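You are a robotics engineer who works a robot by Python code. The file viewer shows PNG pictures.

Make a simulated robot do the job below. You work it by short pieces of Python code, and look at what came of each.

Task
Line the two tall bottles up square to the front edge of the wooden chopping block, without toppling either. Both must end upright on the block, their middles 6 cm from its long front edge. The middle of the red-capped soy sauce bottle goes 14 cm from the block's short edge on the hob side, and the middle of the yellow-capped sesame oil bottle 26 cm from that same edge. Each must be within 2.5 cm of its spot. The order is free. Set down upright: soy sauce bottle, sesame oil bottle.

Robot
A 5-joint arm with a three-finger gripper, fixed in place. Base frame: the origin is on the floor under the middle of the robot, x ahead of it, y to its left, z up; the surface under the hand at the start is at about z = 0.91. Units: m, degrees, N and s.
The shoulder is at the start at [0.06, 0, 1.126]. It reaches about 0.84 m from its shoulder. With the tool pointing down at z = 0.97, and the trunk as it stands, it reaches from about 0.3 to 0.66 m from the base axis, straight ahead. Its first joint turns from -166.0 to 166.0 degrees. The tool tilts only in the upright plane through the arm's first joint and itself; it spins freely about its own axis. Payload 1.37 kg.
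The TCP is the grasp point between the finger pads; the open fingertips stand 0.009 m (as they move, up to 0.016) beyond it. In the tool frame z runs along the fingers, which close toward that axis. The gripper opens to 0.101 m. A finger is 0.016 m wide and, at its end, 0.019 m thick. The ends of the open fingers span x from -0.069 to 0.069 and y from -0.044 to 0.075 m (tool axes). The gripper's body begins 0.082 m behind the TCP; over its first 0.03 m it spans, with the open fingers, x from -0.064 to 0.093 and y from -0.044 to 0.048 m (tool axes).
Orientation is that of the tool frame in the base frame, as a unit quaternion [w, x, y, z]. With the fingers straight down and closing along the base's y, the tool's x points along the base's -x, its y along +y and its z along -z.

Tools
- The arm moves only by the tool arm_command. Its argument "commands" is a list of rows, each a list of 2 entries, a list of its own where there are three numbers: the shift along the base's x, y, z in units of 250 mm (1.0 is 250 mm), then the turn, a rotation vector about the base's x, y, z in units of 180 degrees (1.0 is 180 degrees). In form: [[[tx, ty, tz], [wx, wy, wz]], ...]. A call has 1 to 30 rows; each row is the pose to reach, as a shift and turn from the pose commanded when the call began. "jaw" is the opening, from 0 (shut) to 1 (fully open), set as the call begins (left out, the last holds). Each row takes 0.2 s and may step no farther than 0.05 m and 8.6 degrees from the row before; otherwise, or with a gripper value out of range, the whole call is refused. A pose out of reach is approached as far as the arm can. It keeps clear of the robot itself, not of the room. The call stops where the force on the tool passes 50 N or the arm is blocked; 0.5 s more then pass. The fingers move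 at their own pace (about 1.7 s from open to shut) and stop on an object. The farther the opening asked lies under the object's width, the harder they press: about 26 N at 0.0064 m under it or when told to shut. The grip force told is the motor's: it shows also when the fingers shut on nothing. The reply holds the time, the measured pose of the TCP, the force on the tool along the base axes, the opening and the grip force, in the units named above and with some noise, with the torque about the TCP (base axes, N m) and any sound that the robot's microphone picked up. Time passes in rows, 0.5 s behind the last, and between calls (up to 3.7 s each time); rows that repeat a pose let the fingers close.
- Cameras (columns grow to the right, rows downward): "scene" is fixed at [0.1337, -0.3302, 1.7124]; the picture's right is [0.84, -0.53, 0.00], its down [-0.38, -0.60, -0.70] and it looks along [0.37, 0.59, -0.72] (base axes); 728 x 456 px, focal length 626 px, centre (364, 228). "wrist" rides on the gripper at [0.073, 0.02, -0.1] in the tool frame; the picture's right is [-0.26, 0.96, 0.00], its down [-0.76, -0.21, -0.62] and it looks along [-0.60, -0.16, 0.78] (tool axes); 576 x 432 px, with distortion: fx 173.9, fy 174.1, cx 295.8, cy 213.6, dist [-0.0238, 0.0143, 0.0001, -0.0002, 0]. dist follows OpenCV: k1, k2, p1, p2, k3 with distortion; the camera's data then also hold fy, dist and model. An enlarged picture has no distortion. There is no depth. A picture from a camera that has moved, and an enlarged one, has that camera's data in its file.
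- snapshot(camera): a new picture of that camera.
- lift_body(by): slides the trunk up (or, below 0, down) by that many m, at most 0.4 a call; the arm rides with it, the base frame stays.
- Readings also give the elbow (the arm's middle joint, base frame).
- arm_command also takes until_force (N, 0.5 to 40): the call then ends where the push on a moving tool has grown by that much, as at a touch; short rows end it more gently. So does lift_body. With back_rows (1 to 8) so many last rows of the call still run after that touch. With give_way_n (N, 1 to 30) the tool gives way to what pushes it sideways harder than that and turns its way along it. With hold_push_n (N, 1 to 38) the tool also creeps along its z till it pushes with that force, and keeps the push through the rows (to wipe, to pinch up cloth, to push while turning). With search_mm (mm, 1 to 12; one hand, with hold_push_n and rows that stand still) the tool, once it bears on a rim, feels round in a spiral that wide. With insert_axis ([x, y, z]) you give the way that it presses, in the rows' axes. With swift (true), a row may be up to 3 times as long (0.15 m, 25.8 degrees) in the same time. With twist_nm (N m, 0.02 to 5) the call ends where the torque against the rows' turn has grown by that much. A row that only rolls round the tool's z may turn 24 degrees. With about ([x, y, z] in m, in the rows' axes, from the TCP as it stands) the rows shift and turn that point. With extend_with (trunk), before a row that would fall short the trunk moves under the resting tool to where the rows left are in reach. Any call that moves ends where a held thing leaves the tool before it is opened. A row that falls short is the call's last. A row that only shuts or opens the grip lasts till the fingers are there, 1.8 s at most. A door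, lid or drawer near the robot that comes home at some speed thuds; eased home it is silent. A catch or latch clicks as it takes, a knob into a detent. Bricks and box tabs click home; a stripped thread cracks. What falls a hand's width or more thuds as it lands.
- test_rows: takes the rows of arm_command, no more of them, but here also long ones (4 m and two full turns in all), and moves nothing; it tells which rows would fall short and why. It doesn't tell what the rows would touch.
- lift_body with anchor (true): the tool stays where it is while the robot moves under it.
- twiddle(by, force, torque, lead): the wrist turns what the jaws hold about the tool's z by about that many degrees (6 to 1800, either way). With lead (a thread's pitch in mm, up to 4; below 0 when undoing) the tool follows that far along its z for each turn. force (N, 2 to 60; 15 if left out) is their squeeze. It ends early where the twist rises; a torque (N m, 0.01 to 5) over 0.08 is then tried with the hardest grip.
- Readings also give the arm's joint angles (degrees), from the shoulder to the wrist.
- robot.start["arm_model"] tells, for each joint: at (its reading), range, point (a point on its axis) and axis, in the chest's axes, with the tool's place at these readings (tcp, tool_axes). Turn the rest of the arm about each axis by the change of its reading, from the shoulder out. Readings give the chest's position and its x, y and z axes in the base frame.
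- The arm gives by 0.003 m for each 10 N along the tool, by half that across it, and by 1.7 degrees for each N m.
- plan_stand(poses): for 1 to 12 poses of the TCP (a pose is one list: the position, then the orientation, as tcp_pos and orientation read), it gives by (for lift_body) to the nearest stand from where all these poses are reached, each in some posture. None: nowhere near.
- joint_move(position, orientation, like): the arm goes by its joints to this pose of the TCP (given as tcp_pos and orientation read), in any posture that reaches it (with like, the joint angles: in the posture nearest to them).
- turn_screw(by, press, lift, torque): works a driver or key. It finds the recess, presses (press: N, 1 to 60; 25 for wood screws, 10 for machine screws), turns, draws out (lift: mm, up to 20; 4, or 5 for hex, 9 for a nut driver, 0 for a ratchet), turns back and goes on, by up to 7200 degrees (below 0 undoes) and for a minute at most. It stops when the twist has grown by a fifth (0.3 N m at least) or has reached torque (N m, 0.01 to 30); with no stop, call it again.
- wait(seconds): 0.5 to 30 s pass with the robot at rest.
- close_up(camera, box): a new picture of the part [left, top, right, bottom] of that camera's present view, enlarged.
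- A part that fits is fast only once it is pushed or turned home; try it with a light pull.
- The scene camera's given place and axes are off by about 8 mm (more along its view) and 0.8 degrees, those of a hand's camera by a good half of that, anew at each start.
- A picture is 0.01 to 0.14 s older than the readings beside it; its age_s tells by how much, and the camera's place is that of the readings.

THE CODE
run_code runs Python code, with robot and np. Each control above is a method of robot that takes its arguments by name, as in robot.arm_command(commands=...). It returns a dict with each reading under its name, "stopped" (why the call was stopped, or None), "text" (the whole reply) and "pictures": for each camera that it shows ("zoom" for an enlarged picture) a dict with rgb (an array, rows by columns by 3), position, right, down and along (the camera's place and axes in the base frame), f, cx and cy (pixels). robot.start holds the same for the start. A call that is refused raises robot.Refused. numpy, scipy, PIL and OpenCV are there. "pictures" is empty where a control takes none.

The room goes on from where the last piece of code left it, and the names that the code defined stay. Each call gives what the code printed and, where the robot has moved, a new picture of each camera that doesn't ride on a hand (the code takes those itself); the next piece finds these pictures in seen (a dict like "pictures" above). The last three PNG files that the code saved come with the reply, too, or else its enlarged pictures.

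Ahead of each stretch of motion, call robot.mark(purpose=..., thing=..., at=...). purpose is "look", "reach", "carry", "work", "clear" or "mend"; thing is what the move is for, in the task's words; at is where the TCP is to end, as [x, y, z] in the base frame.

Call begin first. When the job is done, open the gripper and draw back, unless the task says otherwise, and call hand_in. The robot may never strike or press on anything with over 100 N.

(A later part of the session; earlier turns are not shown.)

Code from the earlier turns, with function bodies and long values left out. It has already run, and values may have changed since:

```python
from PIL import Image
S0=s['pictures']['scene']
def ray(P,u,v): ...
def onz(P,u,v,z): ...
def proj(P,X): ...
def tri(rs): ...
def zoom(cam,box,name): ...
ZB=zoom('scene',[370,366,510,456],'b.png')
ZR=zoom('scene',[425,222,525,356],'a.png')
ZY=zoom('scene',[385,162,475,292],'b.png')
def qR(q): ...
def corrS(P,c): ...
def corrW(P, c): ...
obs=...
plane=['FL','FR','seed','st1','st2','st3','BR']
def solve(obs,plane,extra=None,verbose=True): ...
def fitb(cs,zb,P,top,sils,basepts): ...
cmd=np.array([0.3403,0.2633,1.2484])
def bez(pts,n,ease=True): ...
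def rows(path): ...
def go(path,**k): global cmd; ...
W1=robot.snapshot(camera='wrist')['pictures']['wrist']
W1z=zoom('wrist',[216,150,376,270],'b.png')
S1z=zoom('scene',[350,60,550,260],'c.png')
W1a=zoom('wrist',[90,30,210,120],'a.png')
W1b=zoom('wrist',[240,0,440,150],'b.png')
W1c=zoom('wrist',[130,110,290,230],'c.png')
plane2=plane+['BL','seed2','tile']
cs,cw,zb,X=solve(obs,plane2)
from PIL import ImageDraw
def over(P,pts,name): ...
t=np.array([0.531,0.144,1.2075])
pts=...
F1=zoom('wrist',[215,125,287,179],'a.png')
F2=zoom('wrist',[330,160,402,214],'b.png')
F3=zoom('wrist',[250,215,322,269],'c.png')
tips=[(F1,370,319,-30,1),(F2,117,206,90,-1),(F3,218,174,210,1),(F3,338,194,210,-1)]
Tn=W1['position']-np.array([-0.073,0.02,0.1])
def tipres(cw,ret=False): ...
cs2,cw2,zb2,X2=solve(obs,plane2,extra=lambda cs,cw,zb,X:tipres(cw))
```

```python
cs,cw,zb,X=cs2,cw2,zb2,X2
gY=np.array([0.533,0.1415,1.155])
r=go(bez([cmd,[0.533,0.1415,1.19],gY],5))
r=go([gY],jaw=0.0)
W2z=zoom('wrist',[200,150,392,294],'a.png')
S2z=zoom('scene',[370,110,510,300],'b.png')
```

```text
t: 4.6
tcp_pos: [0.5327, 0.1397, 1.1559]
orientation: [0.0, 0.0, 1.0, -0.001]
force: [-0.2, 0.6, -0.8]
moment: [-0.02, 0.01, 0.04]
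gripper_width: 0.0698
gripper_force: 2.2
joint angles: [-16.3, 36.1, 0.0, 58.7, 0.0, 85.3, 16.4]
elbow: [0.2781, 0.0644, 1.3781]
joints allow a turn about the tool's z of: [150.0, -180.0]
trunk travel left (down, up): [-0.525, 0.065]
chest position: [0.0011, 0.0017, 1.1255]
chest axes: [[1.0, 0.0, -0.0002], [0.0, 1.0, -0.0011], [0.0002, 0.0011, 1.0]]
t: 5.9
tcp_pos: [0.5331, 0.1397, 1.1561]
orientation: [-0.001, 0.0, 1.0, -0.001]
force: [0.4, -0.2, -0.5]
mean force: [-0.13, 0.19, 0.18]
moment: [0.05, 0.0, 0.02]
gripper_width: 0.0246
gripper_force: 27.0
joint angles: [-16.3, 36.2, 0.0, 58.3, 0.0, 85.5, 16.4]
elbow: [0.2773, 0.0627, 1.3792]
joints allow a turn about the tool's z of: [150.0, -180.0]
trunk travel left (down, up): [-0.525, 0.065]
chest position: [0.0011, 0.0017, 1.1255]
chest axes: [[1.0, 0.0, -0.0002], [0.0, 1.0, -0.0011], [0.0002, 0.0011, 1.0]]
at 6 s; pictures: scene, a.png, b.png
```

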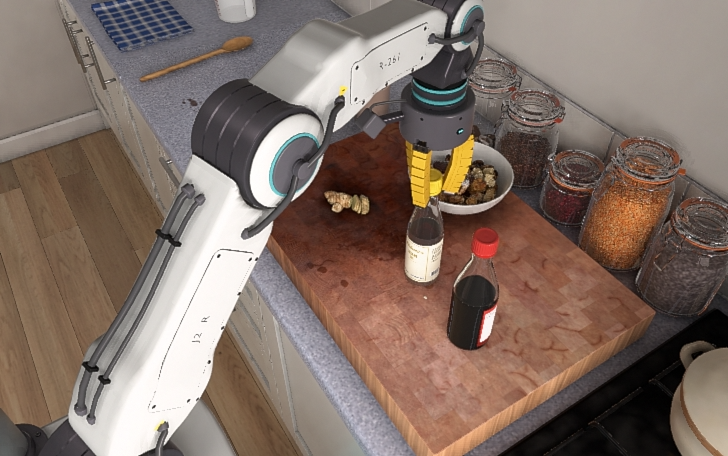

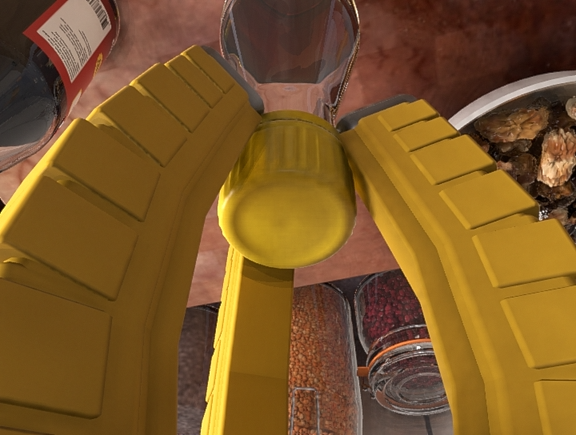

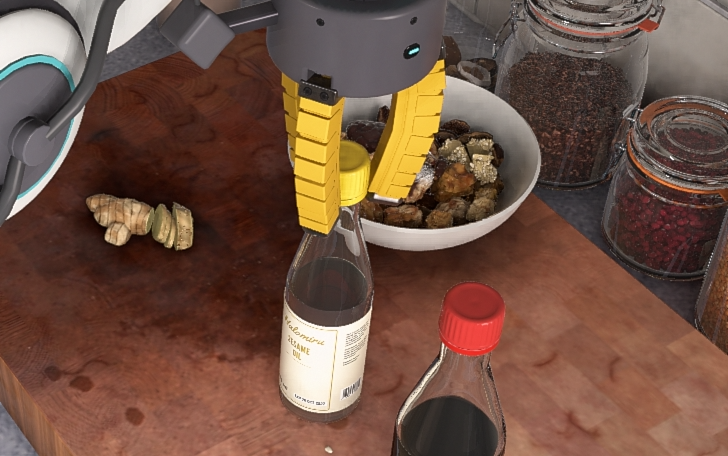

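```python
e=(X['FL']-X['FR'])[:2];e/=np.linalg.norm(e);n=np.array([e[1],-e[0]])
TY=X['FR'][:2]+0.26*e+0.06*n;TR=X['FR'][:2]+0.14*e+0.06*n
print(TY,TR)
pY=np.r_[gY[:2]+TY-X['ycap'][:2],gY[2]]
robot.mark(purpose='carry',thing='sesame oil bottle',at=list(map(float,pY)))
up=np.array([0,0,1.])
r=go(bez([gY,gY+0.03*up,gY+0.035*up,pY+0.035*up,pY+0.03*up,pY+0.009*up],13))
W3z=zoom('wrist',[200,110,392,254],'a.png')
S3z=zoom('scene',[270,120,470,340],'b.png')
```

```text
[0.43594484 0.15725923] [0.43635742 0.03725993]
t: 8.8
tcp_pos: [0.4368, 0.1593, 1.1636]
orientation: [-0.001, 0.0, 1.0, -0.001]
force: [-0.5, 0.0, -3.4]
moment: [-0.04, 0.03, -0.01]
gripper_width: 0.0234
gripper_force: 27.7
joint angles: [-22.5, 19.5, 0.0, 85.1, 0.0, 75.5, 22.5]
elbow: [0.1933, 0.055, 1.4342]
joints allow a turn about the tool's z of: [150.0, -190.0]
trunk travel left (down, up): [-0.525, 0.065]
chest position: [0.0009, 0.0018, 1.1255]
chest axes: [[1.0, 0.0, 0.0], [0.0, 1.0, -0.0011], [0.0, 0.0011, 1.0]]
at 9 s; pictures: scene, a.png, b.png
```

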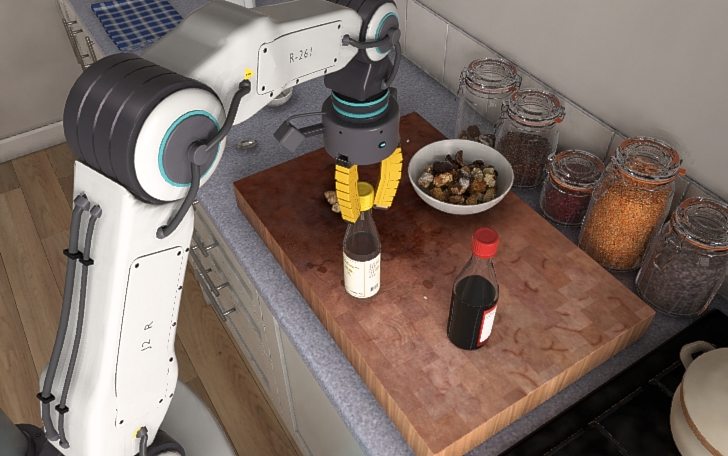

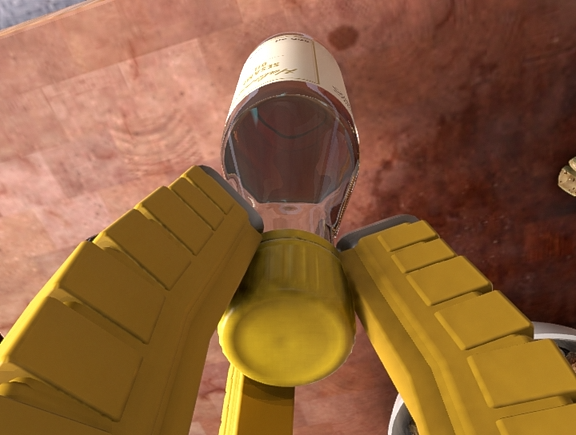

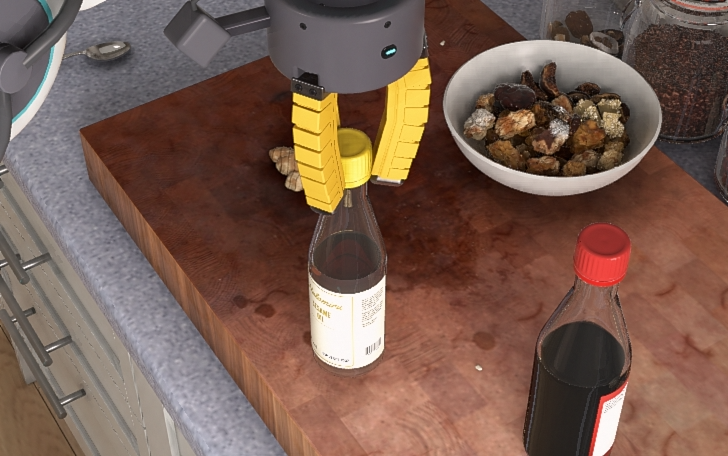

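```python
r=go([pY+0.005*up,pY+0.002*up,pY,pY-0.0015*up,pY-0.003*up],until_force=3.0)
S4z=zoom('scene',[310,170,420,310],'b.png')
```

```text
t: 10.3
tcp_pos: [0.4366, 0.1585, 1.1555]
orientation: [-0.001, 0.0, 1.0, -0.001]
force: [0.3, 0.5, -1.8]
moment: [0.06, 0.04, -0.04]
gripper_width: 0.0233
gripper_force: 27.8
joint angles: [-22.6, 19.5, 0.0, 87.0, 0.0, 73.7, 22.6]
elbow: [0.1933, 0.055, 1.4342]
joints allow a turn about the tool's z of: [150.0, -190.0]
trunk travel left (down, up): [-0.525, 0.065]
chest position: [0.0008, 0.0018, 1.1255]
chest axes: [[1.0, 0.0, 0.0001], [0.0, 1.0, -0.0011], [-0.0001, 0.0011, 1.0]]
stopped in row 5: the force on the tool changed by as much as was asked; the commanded pose now lies on the row's line, as far along as the tool got
at 10 s; pictures: scene, b.png
```

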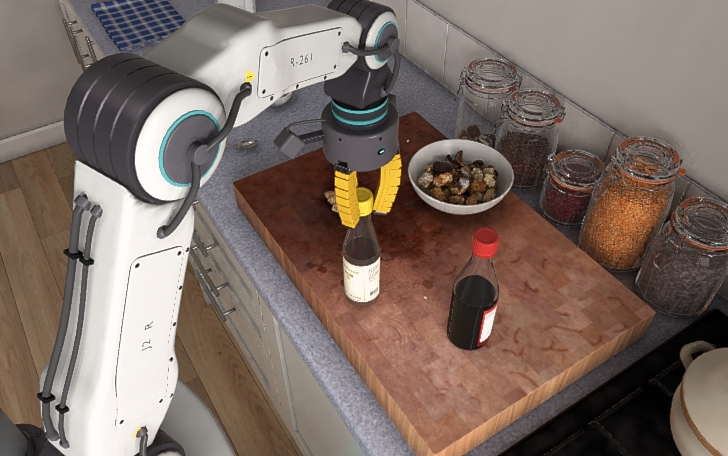

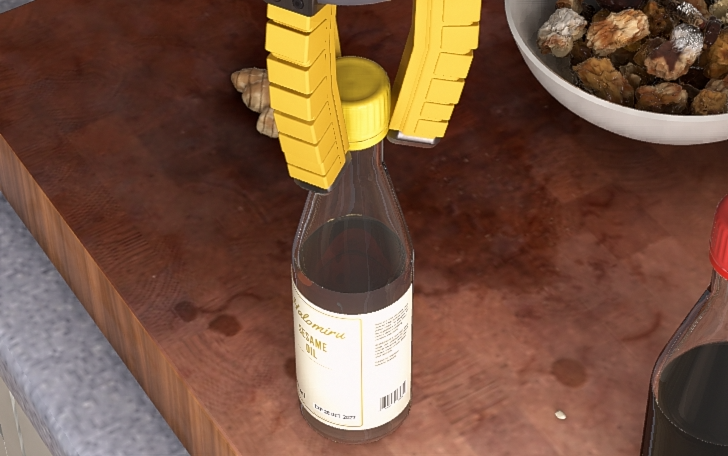

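```python
cmd=np.r_[pY[:2],1.155]
robot.mark(purpose='clear',thing='sesame oil bottle',at=[float(pY[0]),float(pY[1]),1.2])
r=go([cmd.copy()],jaw=0.7)
assert r['gripper_width']>0.06
gR=np.array([0.523,0.0145,1.155])
robot.mark(purpose='reach',thing='soy sauce bottle',at=list(map(float,gR)))
c0=cmd.copy()
p=bez([c0,c0+0.05*up,c0+0.07*up,c0+0.085*up,gR+0.085*up,gR+0.075*up,gR+0.05*up],13)
print(p.round(3))
r5=go(p)
W5=robot.snapshot(camera='wrist')['pictures']['wrist']
Image.fromarray(W5['rgb']).resize((1152,864),Image.LANCZOS).save('a.png')
W5z=zoom('wrist',[216,150,376,270],'b.png')
S5z=zoom('scene',[320,130,540,360],'c.png')
print(W5z['position'],proj(corrW(W5z,cw),X['rcap']),proj(corrW(W5z,cw),[0.5234,0.0145,1.1675]))
```

```text
t: 11.3
tcp_pos: [0.4348, 0.1574, 1.1568]
orientation: [-0.001, 0.0, 1.0, -0.001]
force: [0.3, 0.3, -0.8]
mean force: [0.08, 0.04, -0.42]
moment: [-0.02, 0.0, 0.01]
gripper_width: 0.0692
gripper_force: 1.7
joint angles: [-22.6, 19.4, 0.0, 87.0, 0.0, 73.8, 22.6]
elbow: [0.1931, 0.0561, 1.4315]
joints allow a turn about the tool's z of: [150.0, -190.0]
trunk travel left (down, up): [-0.525, 0.065]
chest position: [0.0007, 0.0017, 1.1255]
chest axes: [[1.0, 0.0, 0.0002], [0.0, 1.0, -0.0011], [-0.0002, 0.0011, 1.0]]
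[[0.436 0.158 1.158]
 [0.436 0.158 1.169]
 [0.437 0.158 1.185]
 [0.439 0.154 1.205]
 [0.448 0.138 1.222]
 [0.462 0.115 1.229]
 [0.477 0.091 1.232]
 [0.491 0.068 1.233]
 [0.504 0.046 1.231]
 [0.515 0.028 1.226]
 [0.522 0.017 1.218]
 [0.523 0.015 1.208]
 [0.523 0.014 1.205]]
t: 14.3
tcp_pos: [0.5229, 0.0136, 1.2072]
orientation: [-0.002, 0.0, 1.0, 0.0]
force: [0.9, -1.3, 0.1]
moment: [-0.02, -0.04, 0.03]
gripper_width: 0.0692
gripper_force: 2.8
joint angles: [-1.5, 30.6, 0.0, 57.7, 0.0, 91.9, 1.5]
elbow: [0.2623, 0.0068, 1.3963]
joints allow a turn about the tool's z of: [170.0, -170.0]
trunk travel left (down, up): [-0.525, 0.065]
chest position: [0.0011, 0.0013, 1.1255]
chest axes: [[1.0, 0.0, -0.0002], [0.0, 1.0, -0.0007], [0.0002, 0.0007, 1.0]]
[0.4504 0.0331 1.3065] [286.70271965 122.84932867] [292.63462056 123.73979272]
at 14 s; pictures: scene, a.png, b.png, c.png
```

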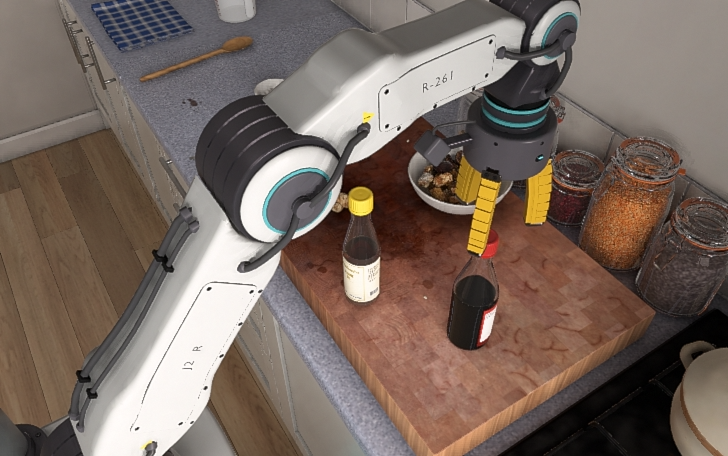

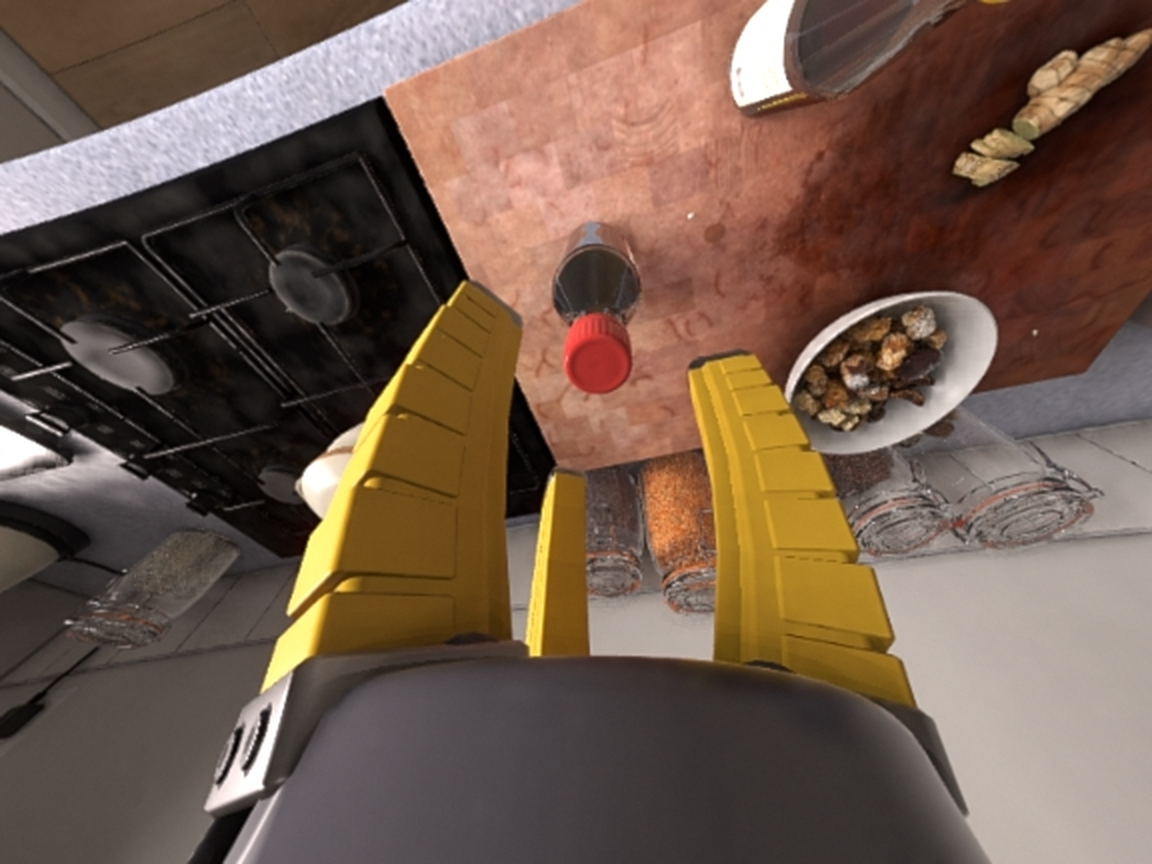

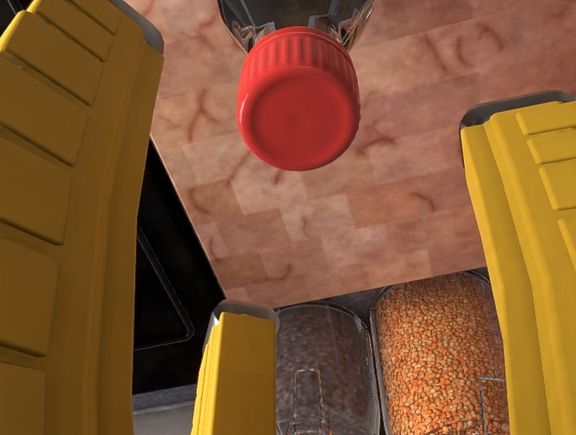

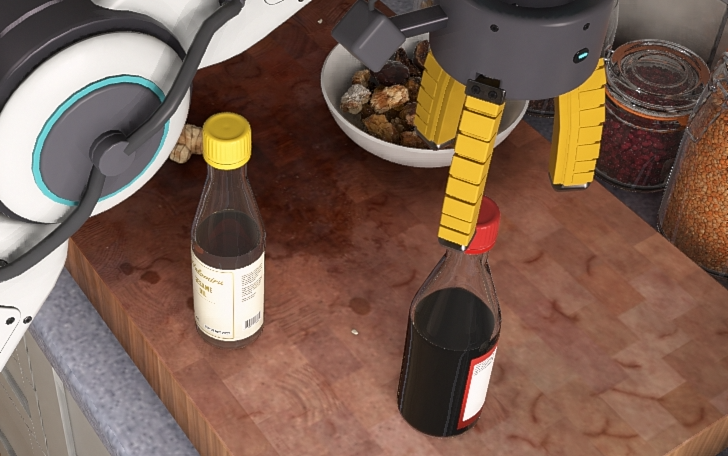

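```python
rc=onz(corrW(W5z,cw),299,118,1.168);T5=W5z['position']-np.array([-0.073,0.02,0.1])
print(rc,T5,rc-T5)
gR=np.r_[cmd[:2]+0.7*(rc-T5)[:2],1.155];print(gR)
robot.mark(purpose='reach',thing='soy sauce bottle',at=list(map(float,gR)))
r=go(bez([cmd,gR+0.035*up,gR],5))
r=go([gR],jaw=0.0)
W6z=zoom('wrist',[200,110,392,254],'a.png')
S6z=zoom('scene',[400,170,560,360],'b.png')
```

```text
[0.52202355 0.0164784  1.168     ] [0.5234 0.0131 1.2065] [-0.00137645  0.0033784  -0.0385    ]
[0.52203648 0.01686488 1.155     ]
t: 15.6
tcp_pos: [0.5239, 0.016, 1.1564]
orientation: [-0.002, 0.0, 1.0, 0.0]
force: [-0.4, 0.1, -0.1]
moment: [-0.01, 0.02, -0.02]
gripper_width: 0.0692
gripper_force: 2.5
joint angles: [-1.9, 29.9, 0.0, 69.9, 0.0, 80.4, 1.9]
elbow: [0.2572, 0.0082, 1.3997]
joints allow a turn about the tool's z of: [170.0, -170.0]
trunk travel left (down, up): [-0.525, 0.065]
chest position: [0.0011, 0.0013, 1.1255]
chest axes: [[1.0, 0.0, -0.0001], [0.0, 1.0, -0.0007], [0.0001, 0.0007, 1.0]]
t: 17.1
tcp_pos: [0.5233, 0.016, 1.157]
orientation: [-0.002, 0.0, 1.0, -0.001]
force: [-0.2, 0.0, 1.5]
mean force: [-0.15, -0.34, 0.42]
moment: [0.0, -0.02, -0.02]
gripper_width: 0.0243
gripper_force: 27.1
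joint angles: [-1.9, 29.9, 0.0, 69.7, 0.0, 80.6, 1.9]
elbow: [0.2572, 0.0082, 1.3997]
joints allow a turn about the tool's z of: [170.0, -170.0]
trunk travel left (down, up): [-0.525, 0.065]
chest position: [0.0008, 0.0014, 1.1255]
chest axes: [[1.0, 0.0, 0.0], [0.0, 1.0, -0.0008], [0.0, 0.0008, 1.0]]
at 17 s; pictures: scene, a.png, b.png
```

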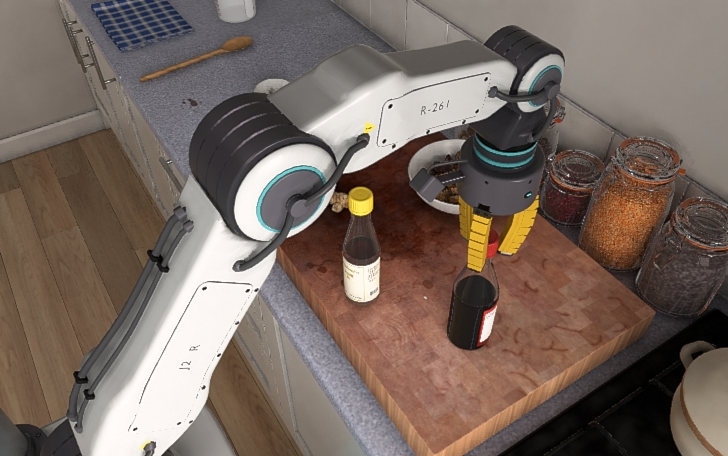

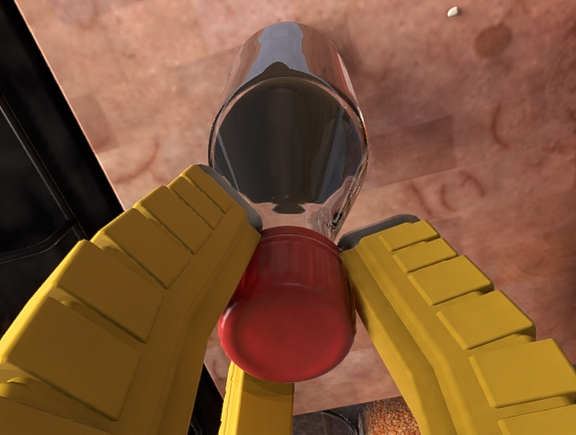

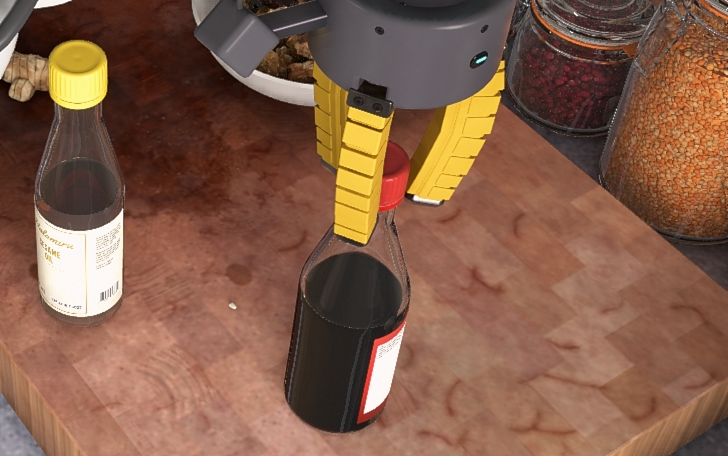

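```python
pR=np.r_[gR[:2]+TR-np.array([0.523,0.015]),gR[2]];print(pR)
robot.mark(purpose='carry',thing='soy sauce bottle',at=list(map(float,pR)))
r=go(bez([gR,gR+0.03*up,gR+0.035*up,pR+0.035*up,pR+0.03*up,pR+0.009*up],13))
W7z=zoom('wrist',[200,110,392,254],'a.png')
S7z=zoom('scene',[320,170,520,400],'b.png')
```

```text
[0.43539391 0.03912481 1.155     ]
t: 19.8
tcp_pos: [0.4356, 0.0387, 1.1652]
orientation: [-0.002, 0.0, 1.0, -0.001]
force: [0.8, 0.3, -4.8]
moment: [-0.01, 0.0, -0.04]
gripper_width: 0.0224
gripper_force: 28.1
joint angles: [-5.6, 14.2, 0.0, 93.0, 0.0, 73.0, 5.6]
elbow: [0.1753, 0.012, 1.444]
joints allow a turn about the tool's z of: [160.0, -170.0]
trunk travel left (down, up): [-0.525, 0.065]
chest position: [0.001, 0.0014, 1.1255]
chest axes: [[1.0, 0.0, -0.0001], [0.0, 1.0, -0.0008], [0.0001, 0.0008, 1.0]]
at 20 s; pictures: scene, a.png, b.png
```

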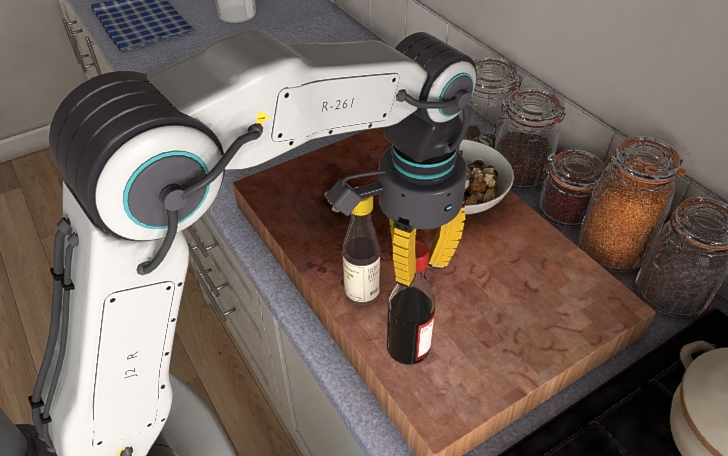

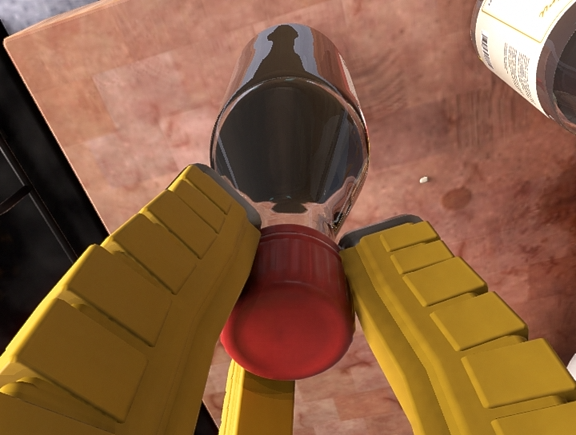

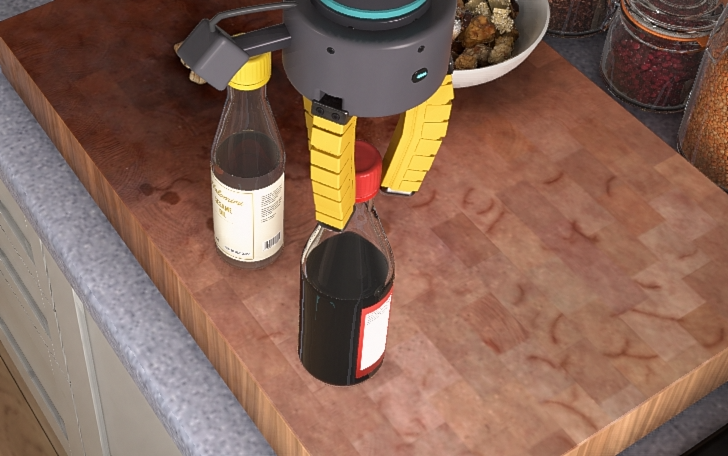

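```python
r=go([pR+0.005*up,pR+0.002*up,pR,pR-0.0015*up,pR-0.003*up],until_force=4.5)
S8z=zoom('scene',[350,220,480,380],'b.png')
```

```text
t: 21.3
tcp_pos: [0.4357, 0.0373, 1.1582]
orientation: [-0.002, 0.0, 1.0, -0.001]
force: [-1.3, 0.2, -2.3]
moment: [0.04, 0.02, 0.02]
gripper_width: 0.0238
gripper_force: 27.3
joint angles: [-5.6, 14.3, 0.0, 94.5, 0.0, 71.4, 5.6]
elbow: [0.1761, 0.0125, 1.4458]
joints allow a turn about the tool's z of: [160.0, -170.0]
trunk travel left (down, up): [-0.525, 0.065]
chest position: [0.0008, 0.0015, 1.1255]
chest axes: [[1.0, 0.0, 0.0001], [0.0, 1.0, -0.0008], [-0.0001, 0.0008, 1.0]]
stopped in row 5: the force on the tool changed by as much as was asked; the commanded pose now lies on the row's line, as far along as the tool got
at 21 s; pictures: scene, b.png
```

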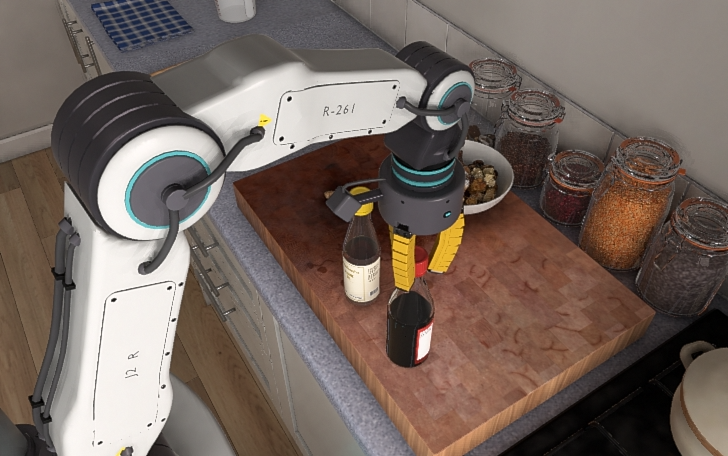

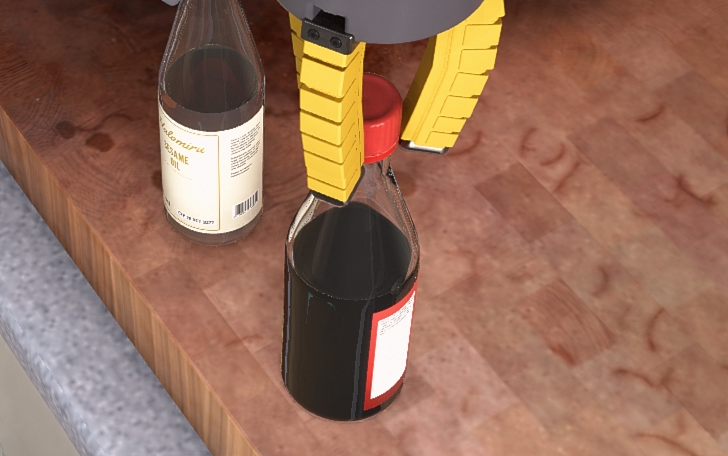

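```python
cmd=np.r_[pR[:2],1.156]
end=cmd+0.13*up
p=bez([cmd,end],7)
print(robot.test_rows(commands=rows(p))['text'])
robot.mark(purpose='clear',thing='soy sauce bottle',at=list(map(float,end)))
r=go([cmd.copy()],jaw=0.7)
assert r['gripper_width']>0.06
r=go(p,jaw=1.0)
W9=robot.snapshot(camera='wrist')['pictures']['wrist']
W9z=zoom('wrist',[190,70,420,240],'a.png')
S9z=zoom('scene',[310,175,470,385],'b.png')
```

```text
every row is in reach
t: 22.3
tcp_pos: [0.4355, 0.0371, 1.1581]
orientation: [-0.002, 0.001, 1.0, -0.001]
force: [-0.1, 1.0, -0.8]
mean force: [-0.18, 0.14, -0.71]
moment: [-0.01, -0.02, 0.03]
gripper_width: 0.0688
gripper_force: 2.5
joint angles: [-5.6, 14.3, 0.0, 94.6, 0.0, 71.3, 5.6]
elbow: [0.1761, 0.0125, 1.4458]
joints allow a turn about the tool's z of: [160.0, -170.0]
trunk travel left (down, up): [-0.525, 0.065]
chest position: [0.0006, 0.0014, 1.1255]
chest axes: [[1.0, 0.0, 0.0002], [0.0, 1.0, -0.0008], [-0.0002, 0.0008, 1.0]]
t: 24.7
tcp_pos: [0.4362, 0.0391, 1.288]
orientation: [-0.001, 0.001, 1.0, -0.001]
force: [-0.2, -1.1, 0.2]
moment: [-0.02, -0.01, -0.01]
gripper_width: 0.0987
gripper_force: 0.0
joint angles: [-5.7, 15.8, 0.0, 63.9, 0.0, 100.3, 5.8]
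elbow: [0.1858, 0.0128, 1.4406]
joints allow a turn about the tool's z of: [160.0, -170.0]
trunk travel left (down, up): [-0.525, 0.065]
chest position: [0.0008, 0.0014, 1.1255]
chest axes: [[1.0, 0.0, 0.0001], [0.0, 1.0, -0.0008], [-0.0001, 0.0008, 1.0]]
at 25 s; pictures: scene, a.png, b.png
```

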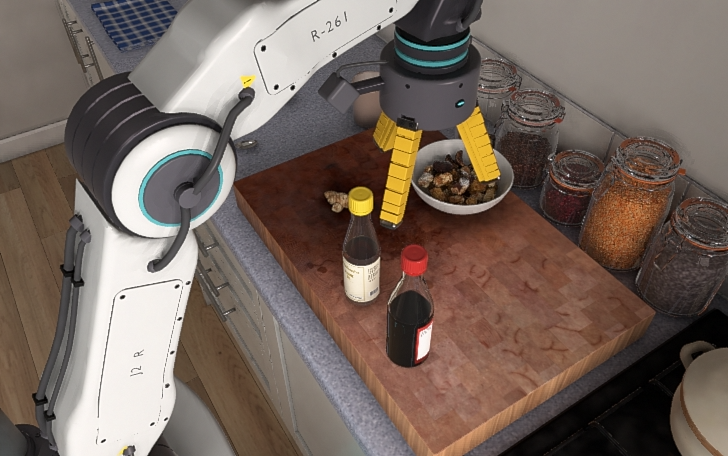

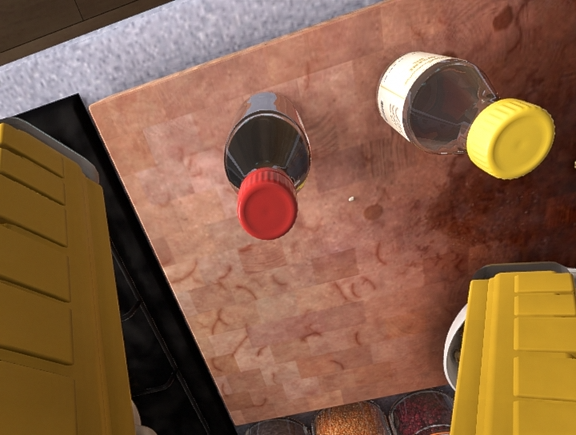

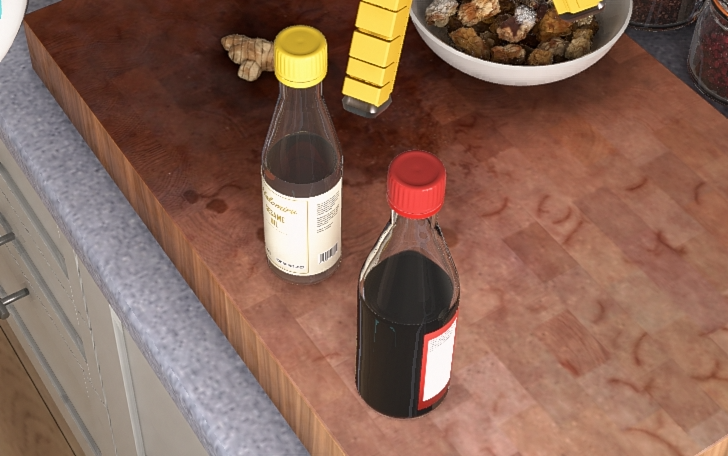

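```python
Qs=corrS(S9z,cs);Qw=corrW(W9z,cw)
print('corner now',onz(Qw,89,106,zb).round(4),'before',X['FR'].round(4))
for nm,a,b in(('soy',(417,169),(267,211)),('sesame',(300.5,40),(521,143))):
    P,er=tri([ray(Qs,*a),ray(Qw,*b)]);d=P[:2]-X['FR'][:2]
    print(nm,P.round(4),np.round(er,4),'from front',round(d@n,4),'from hob edge',round(d@e,4))
for nm,args in(('soy',((417,169),[(356,370),(358,290),(460,295)],[(405,418),(375,409),(435,409)])),('sesame',((300.5,40),[(266,250),(262,175),(343,175),(341,255)],[(303,285),(280,278),(327,278)]))):
    f,res=fitb(cs,zb,S9z,*args);d=f[:2]-X['FR'][:2];print(nm,f.round(4),res,round(d@n,4),round(d@e,4))
```

```text
corner now [ 0.3768 -0.0992  0.9667] before [ 0.3768 -0.1029  0.9669]
soy [0.4371 0.0403 1.1653] [0.0004 0.0004] from front 0.0608 from hob edge 0.1431
sesame [0.4388 0.1632 1.1644] [0.0013 0.0013] from front 0.0629 from hob edge 0.266
soy [0.436  0.0383 1.1681 0.0302] [ 0.1  0.   0.2 -0.1 -0.3 -0.5 -0.   0.8] 0.0597 0.141
sesame [0.4358 0.1573 1.1706 0.026 ] [-1.3  0.   0.2  0.1  1.  -1.2  0.2  0.2 -0.4] 0.0599 0.2601
at 25 s; pictures: none, as the robot has not moved
```

Request:
hand_in()

```text
Handed in.
```

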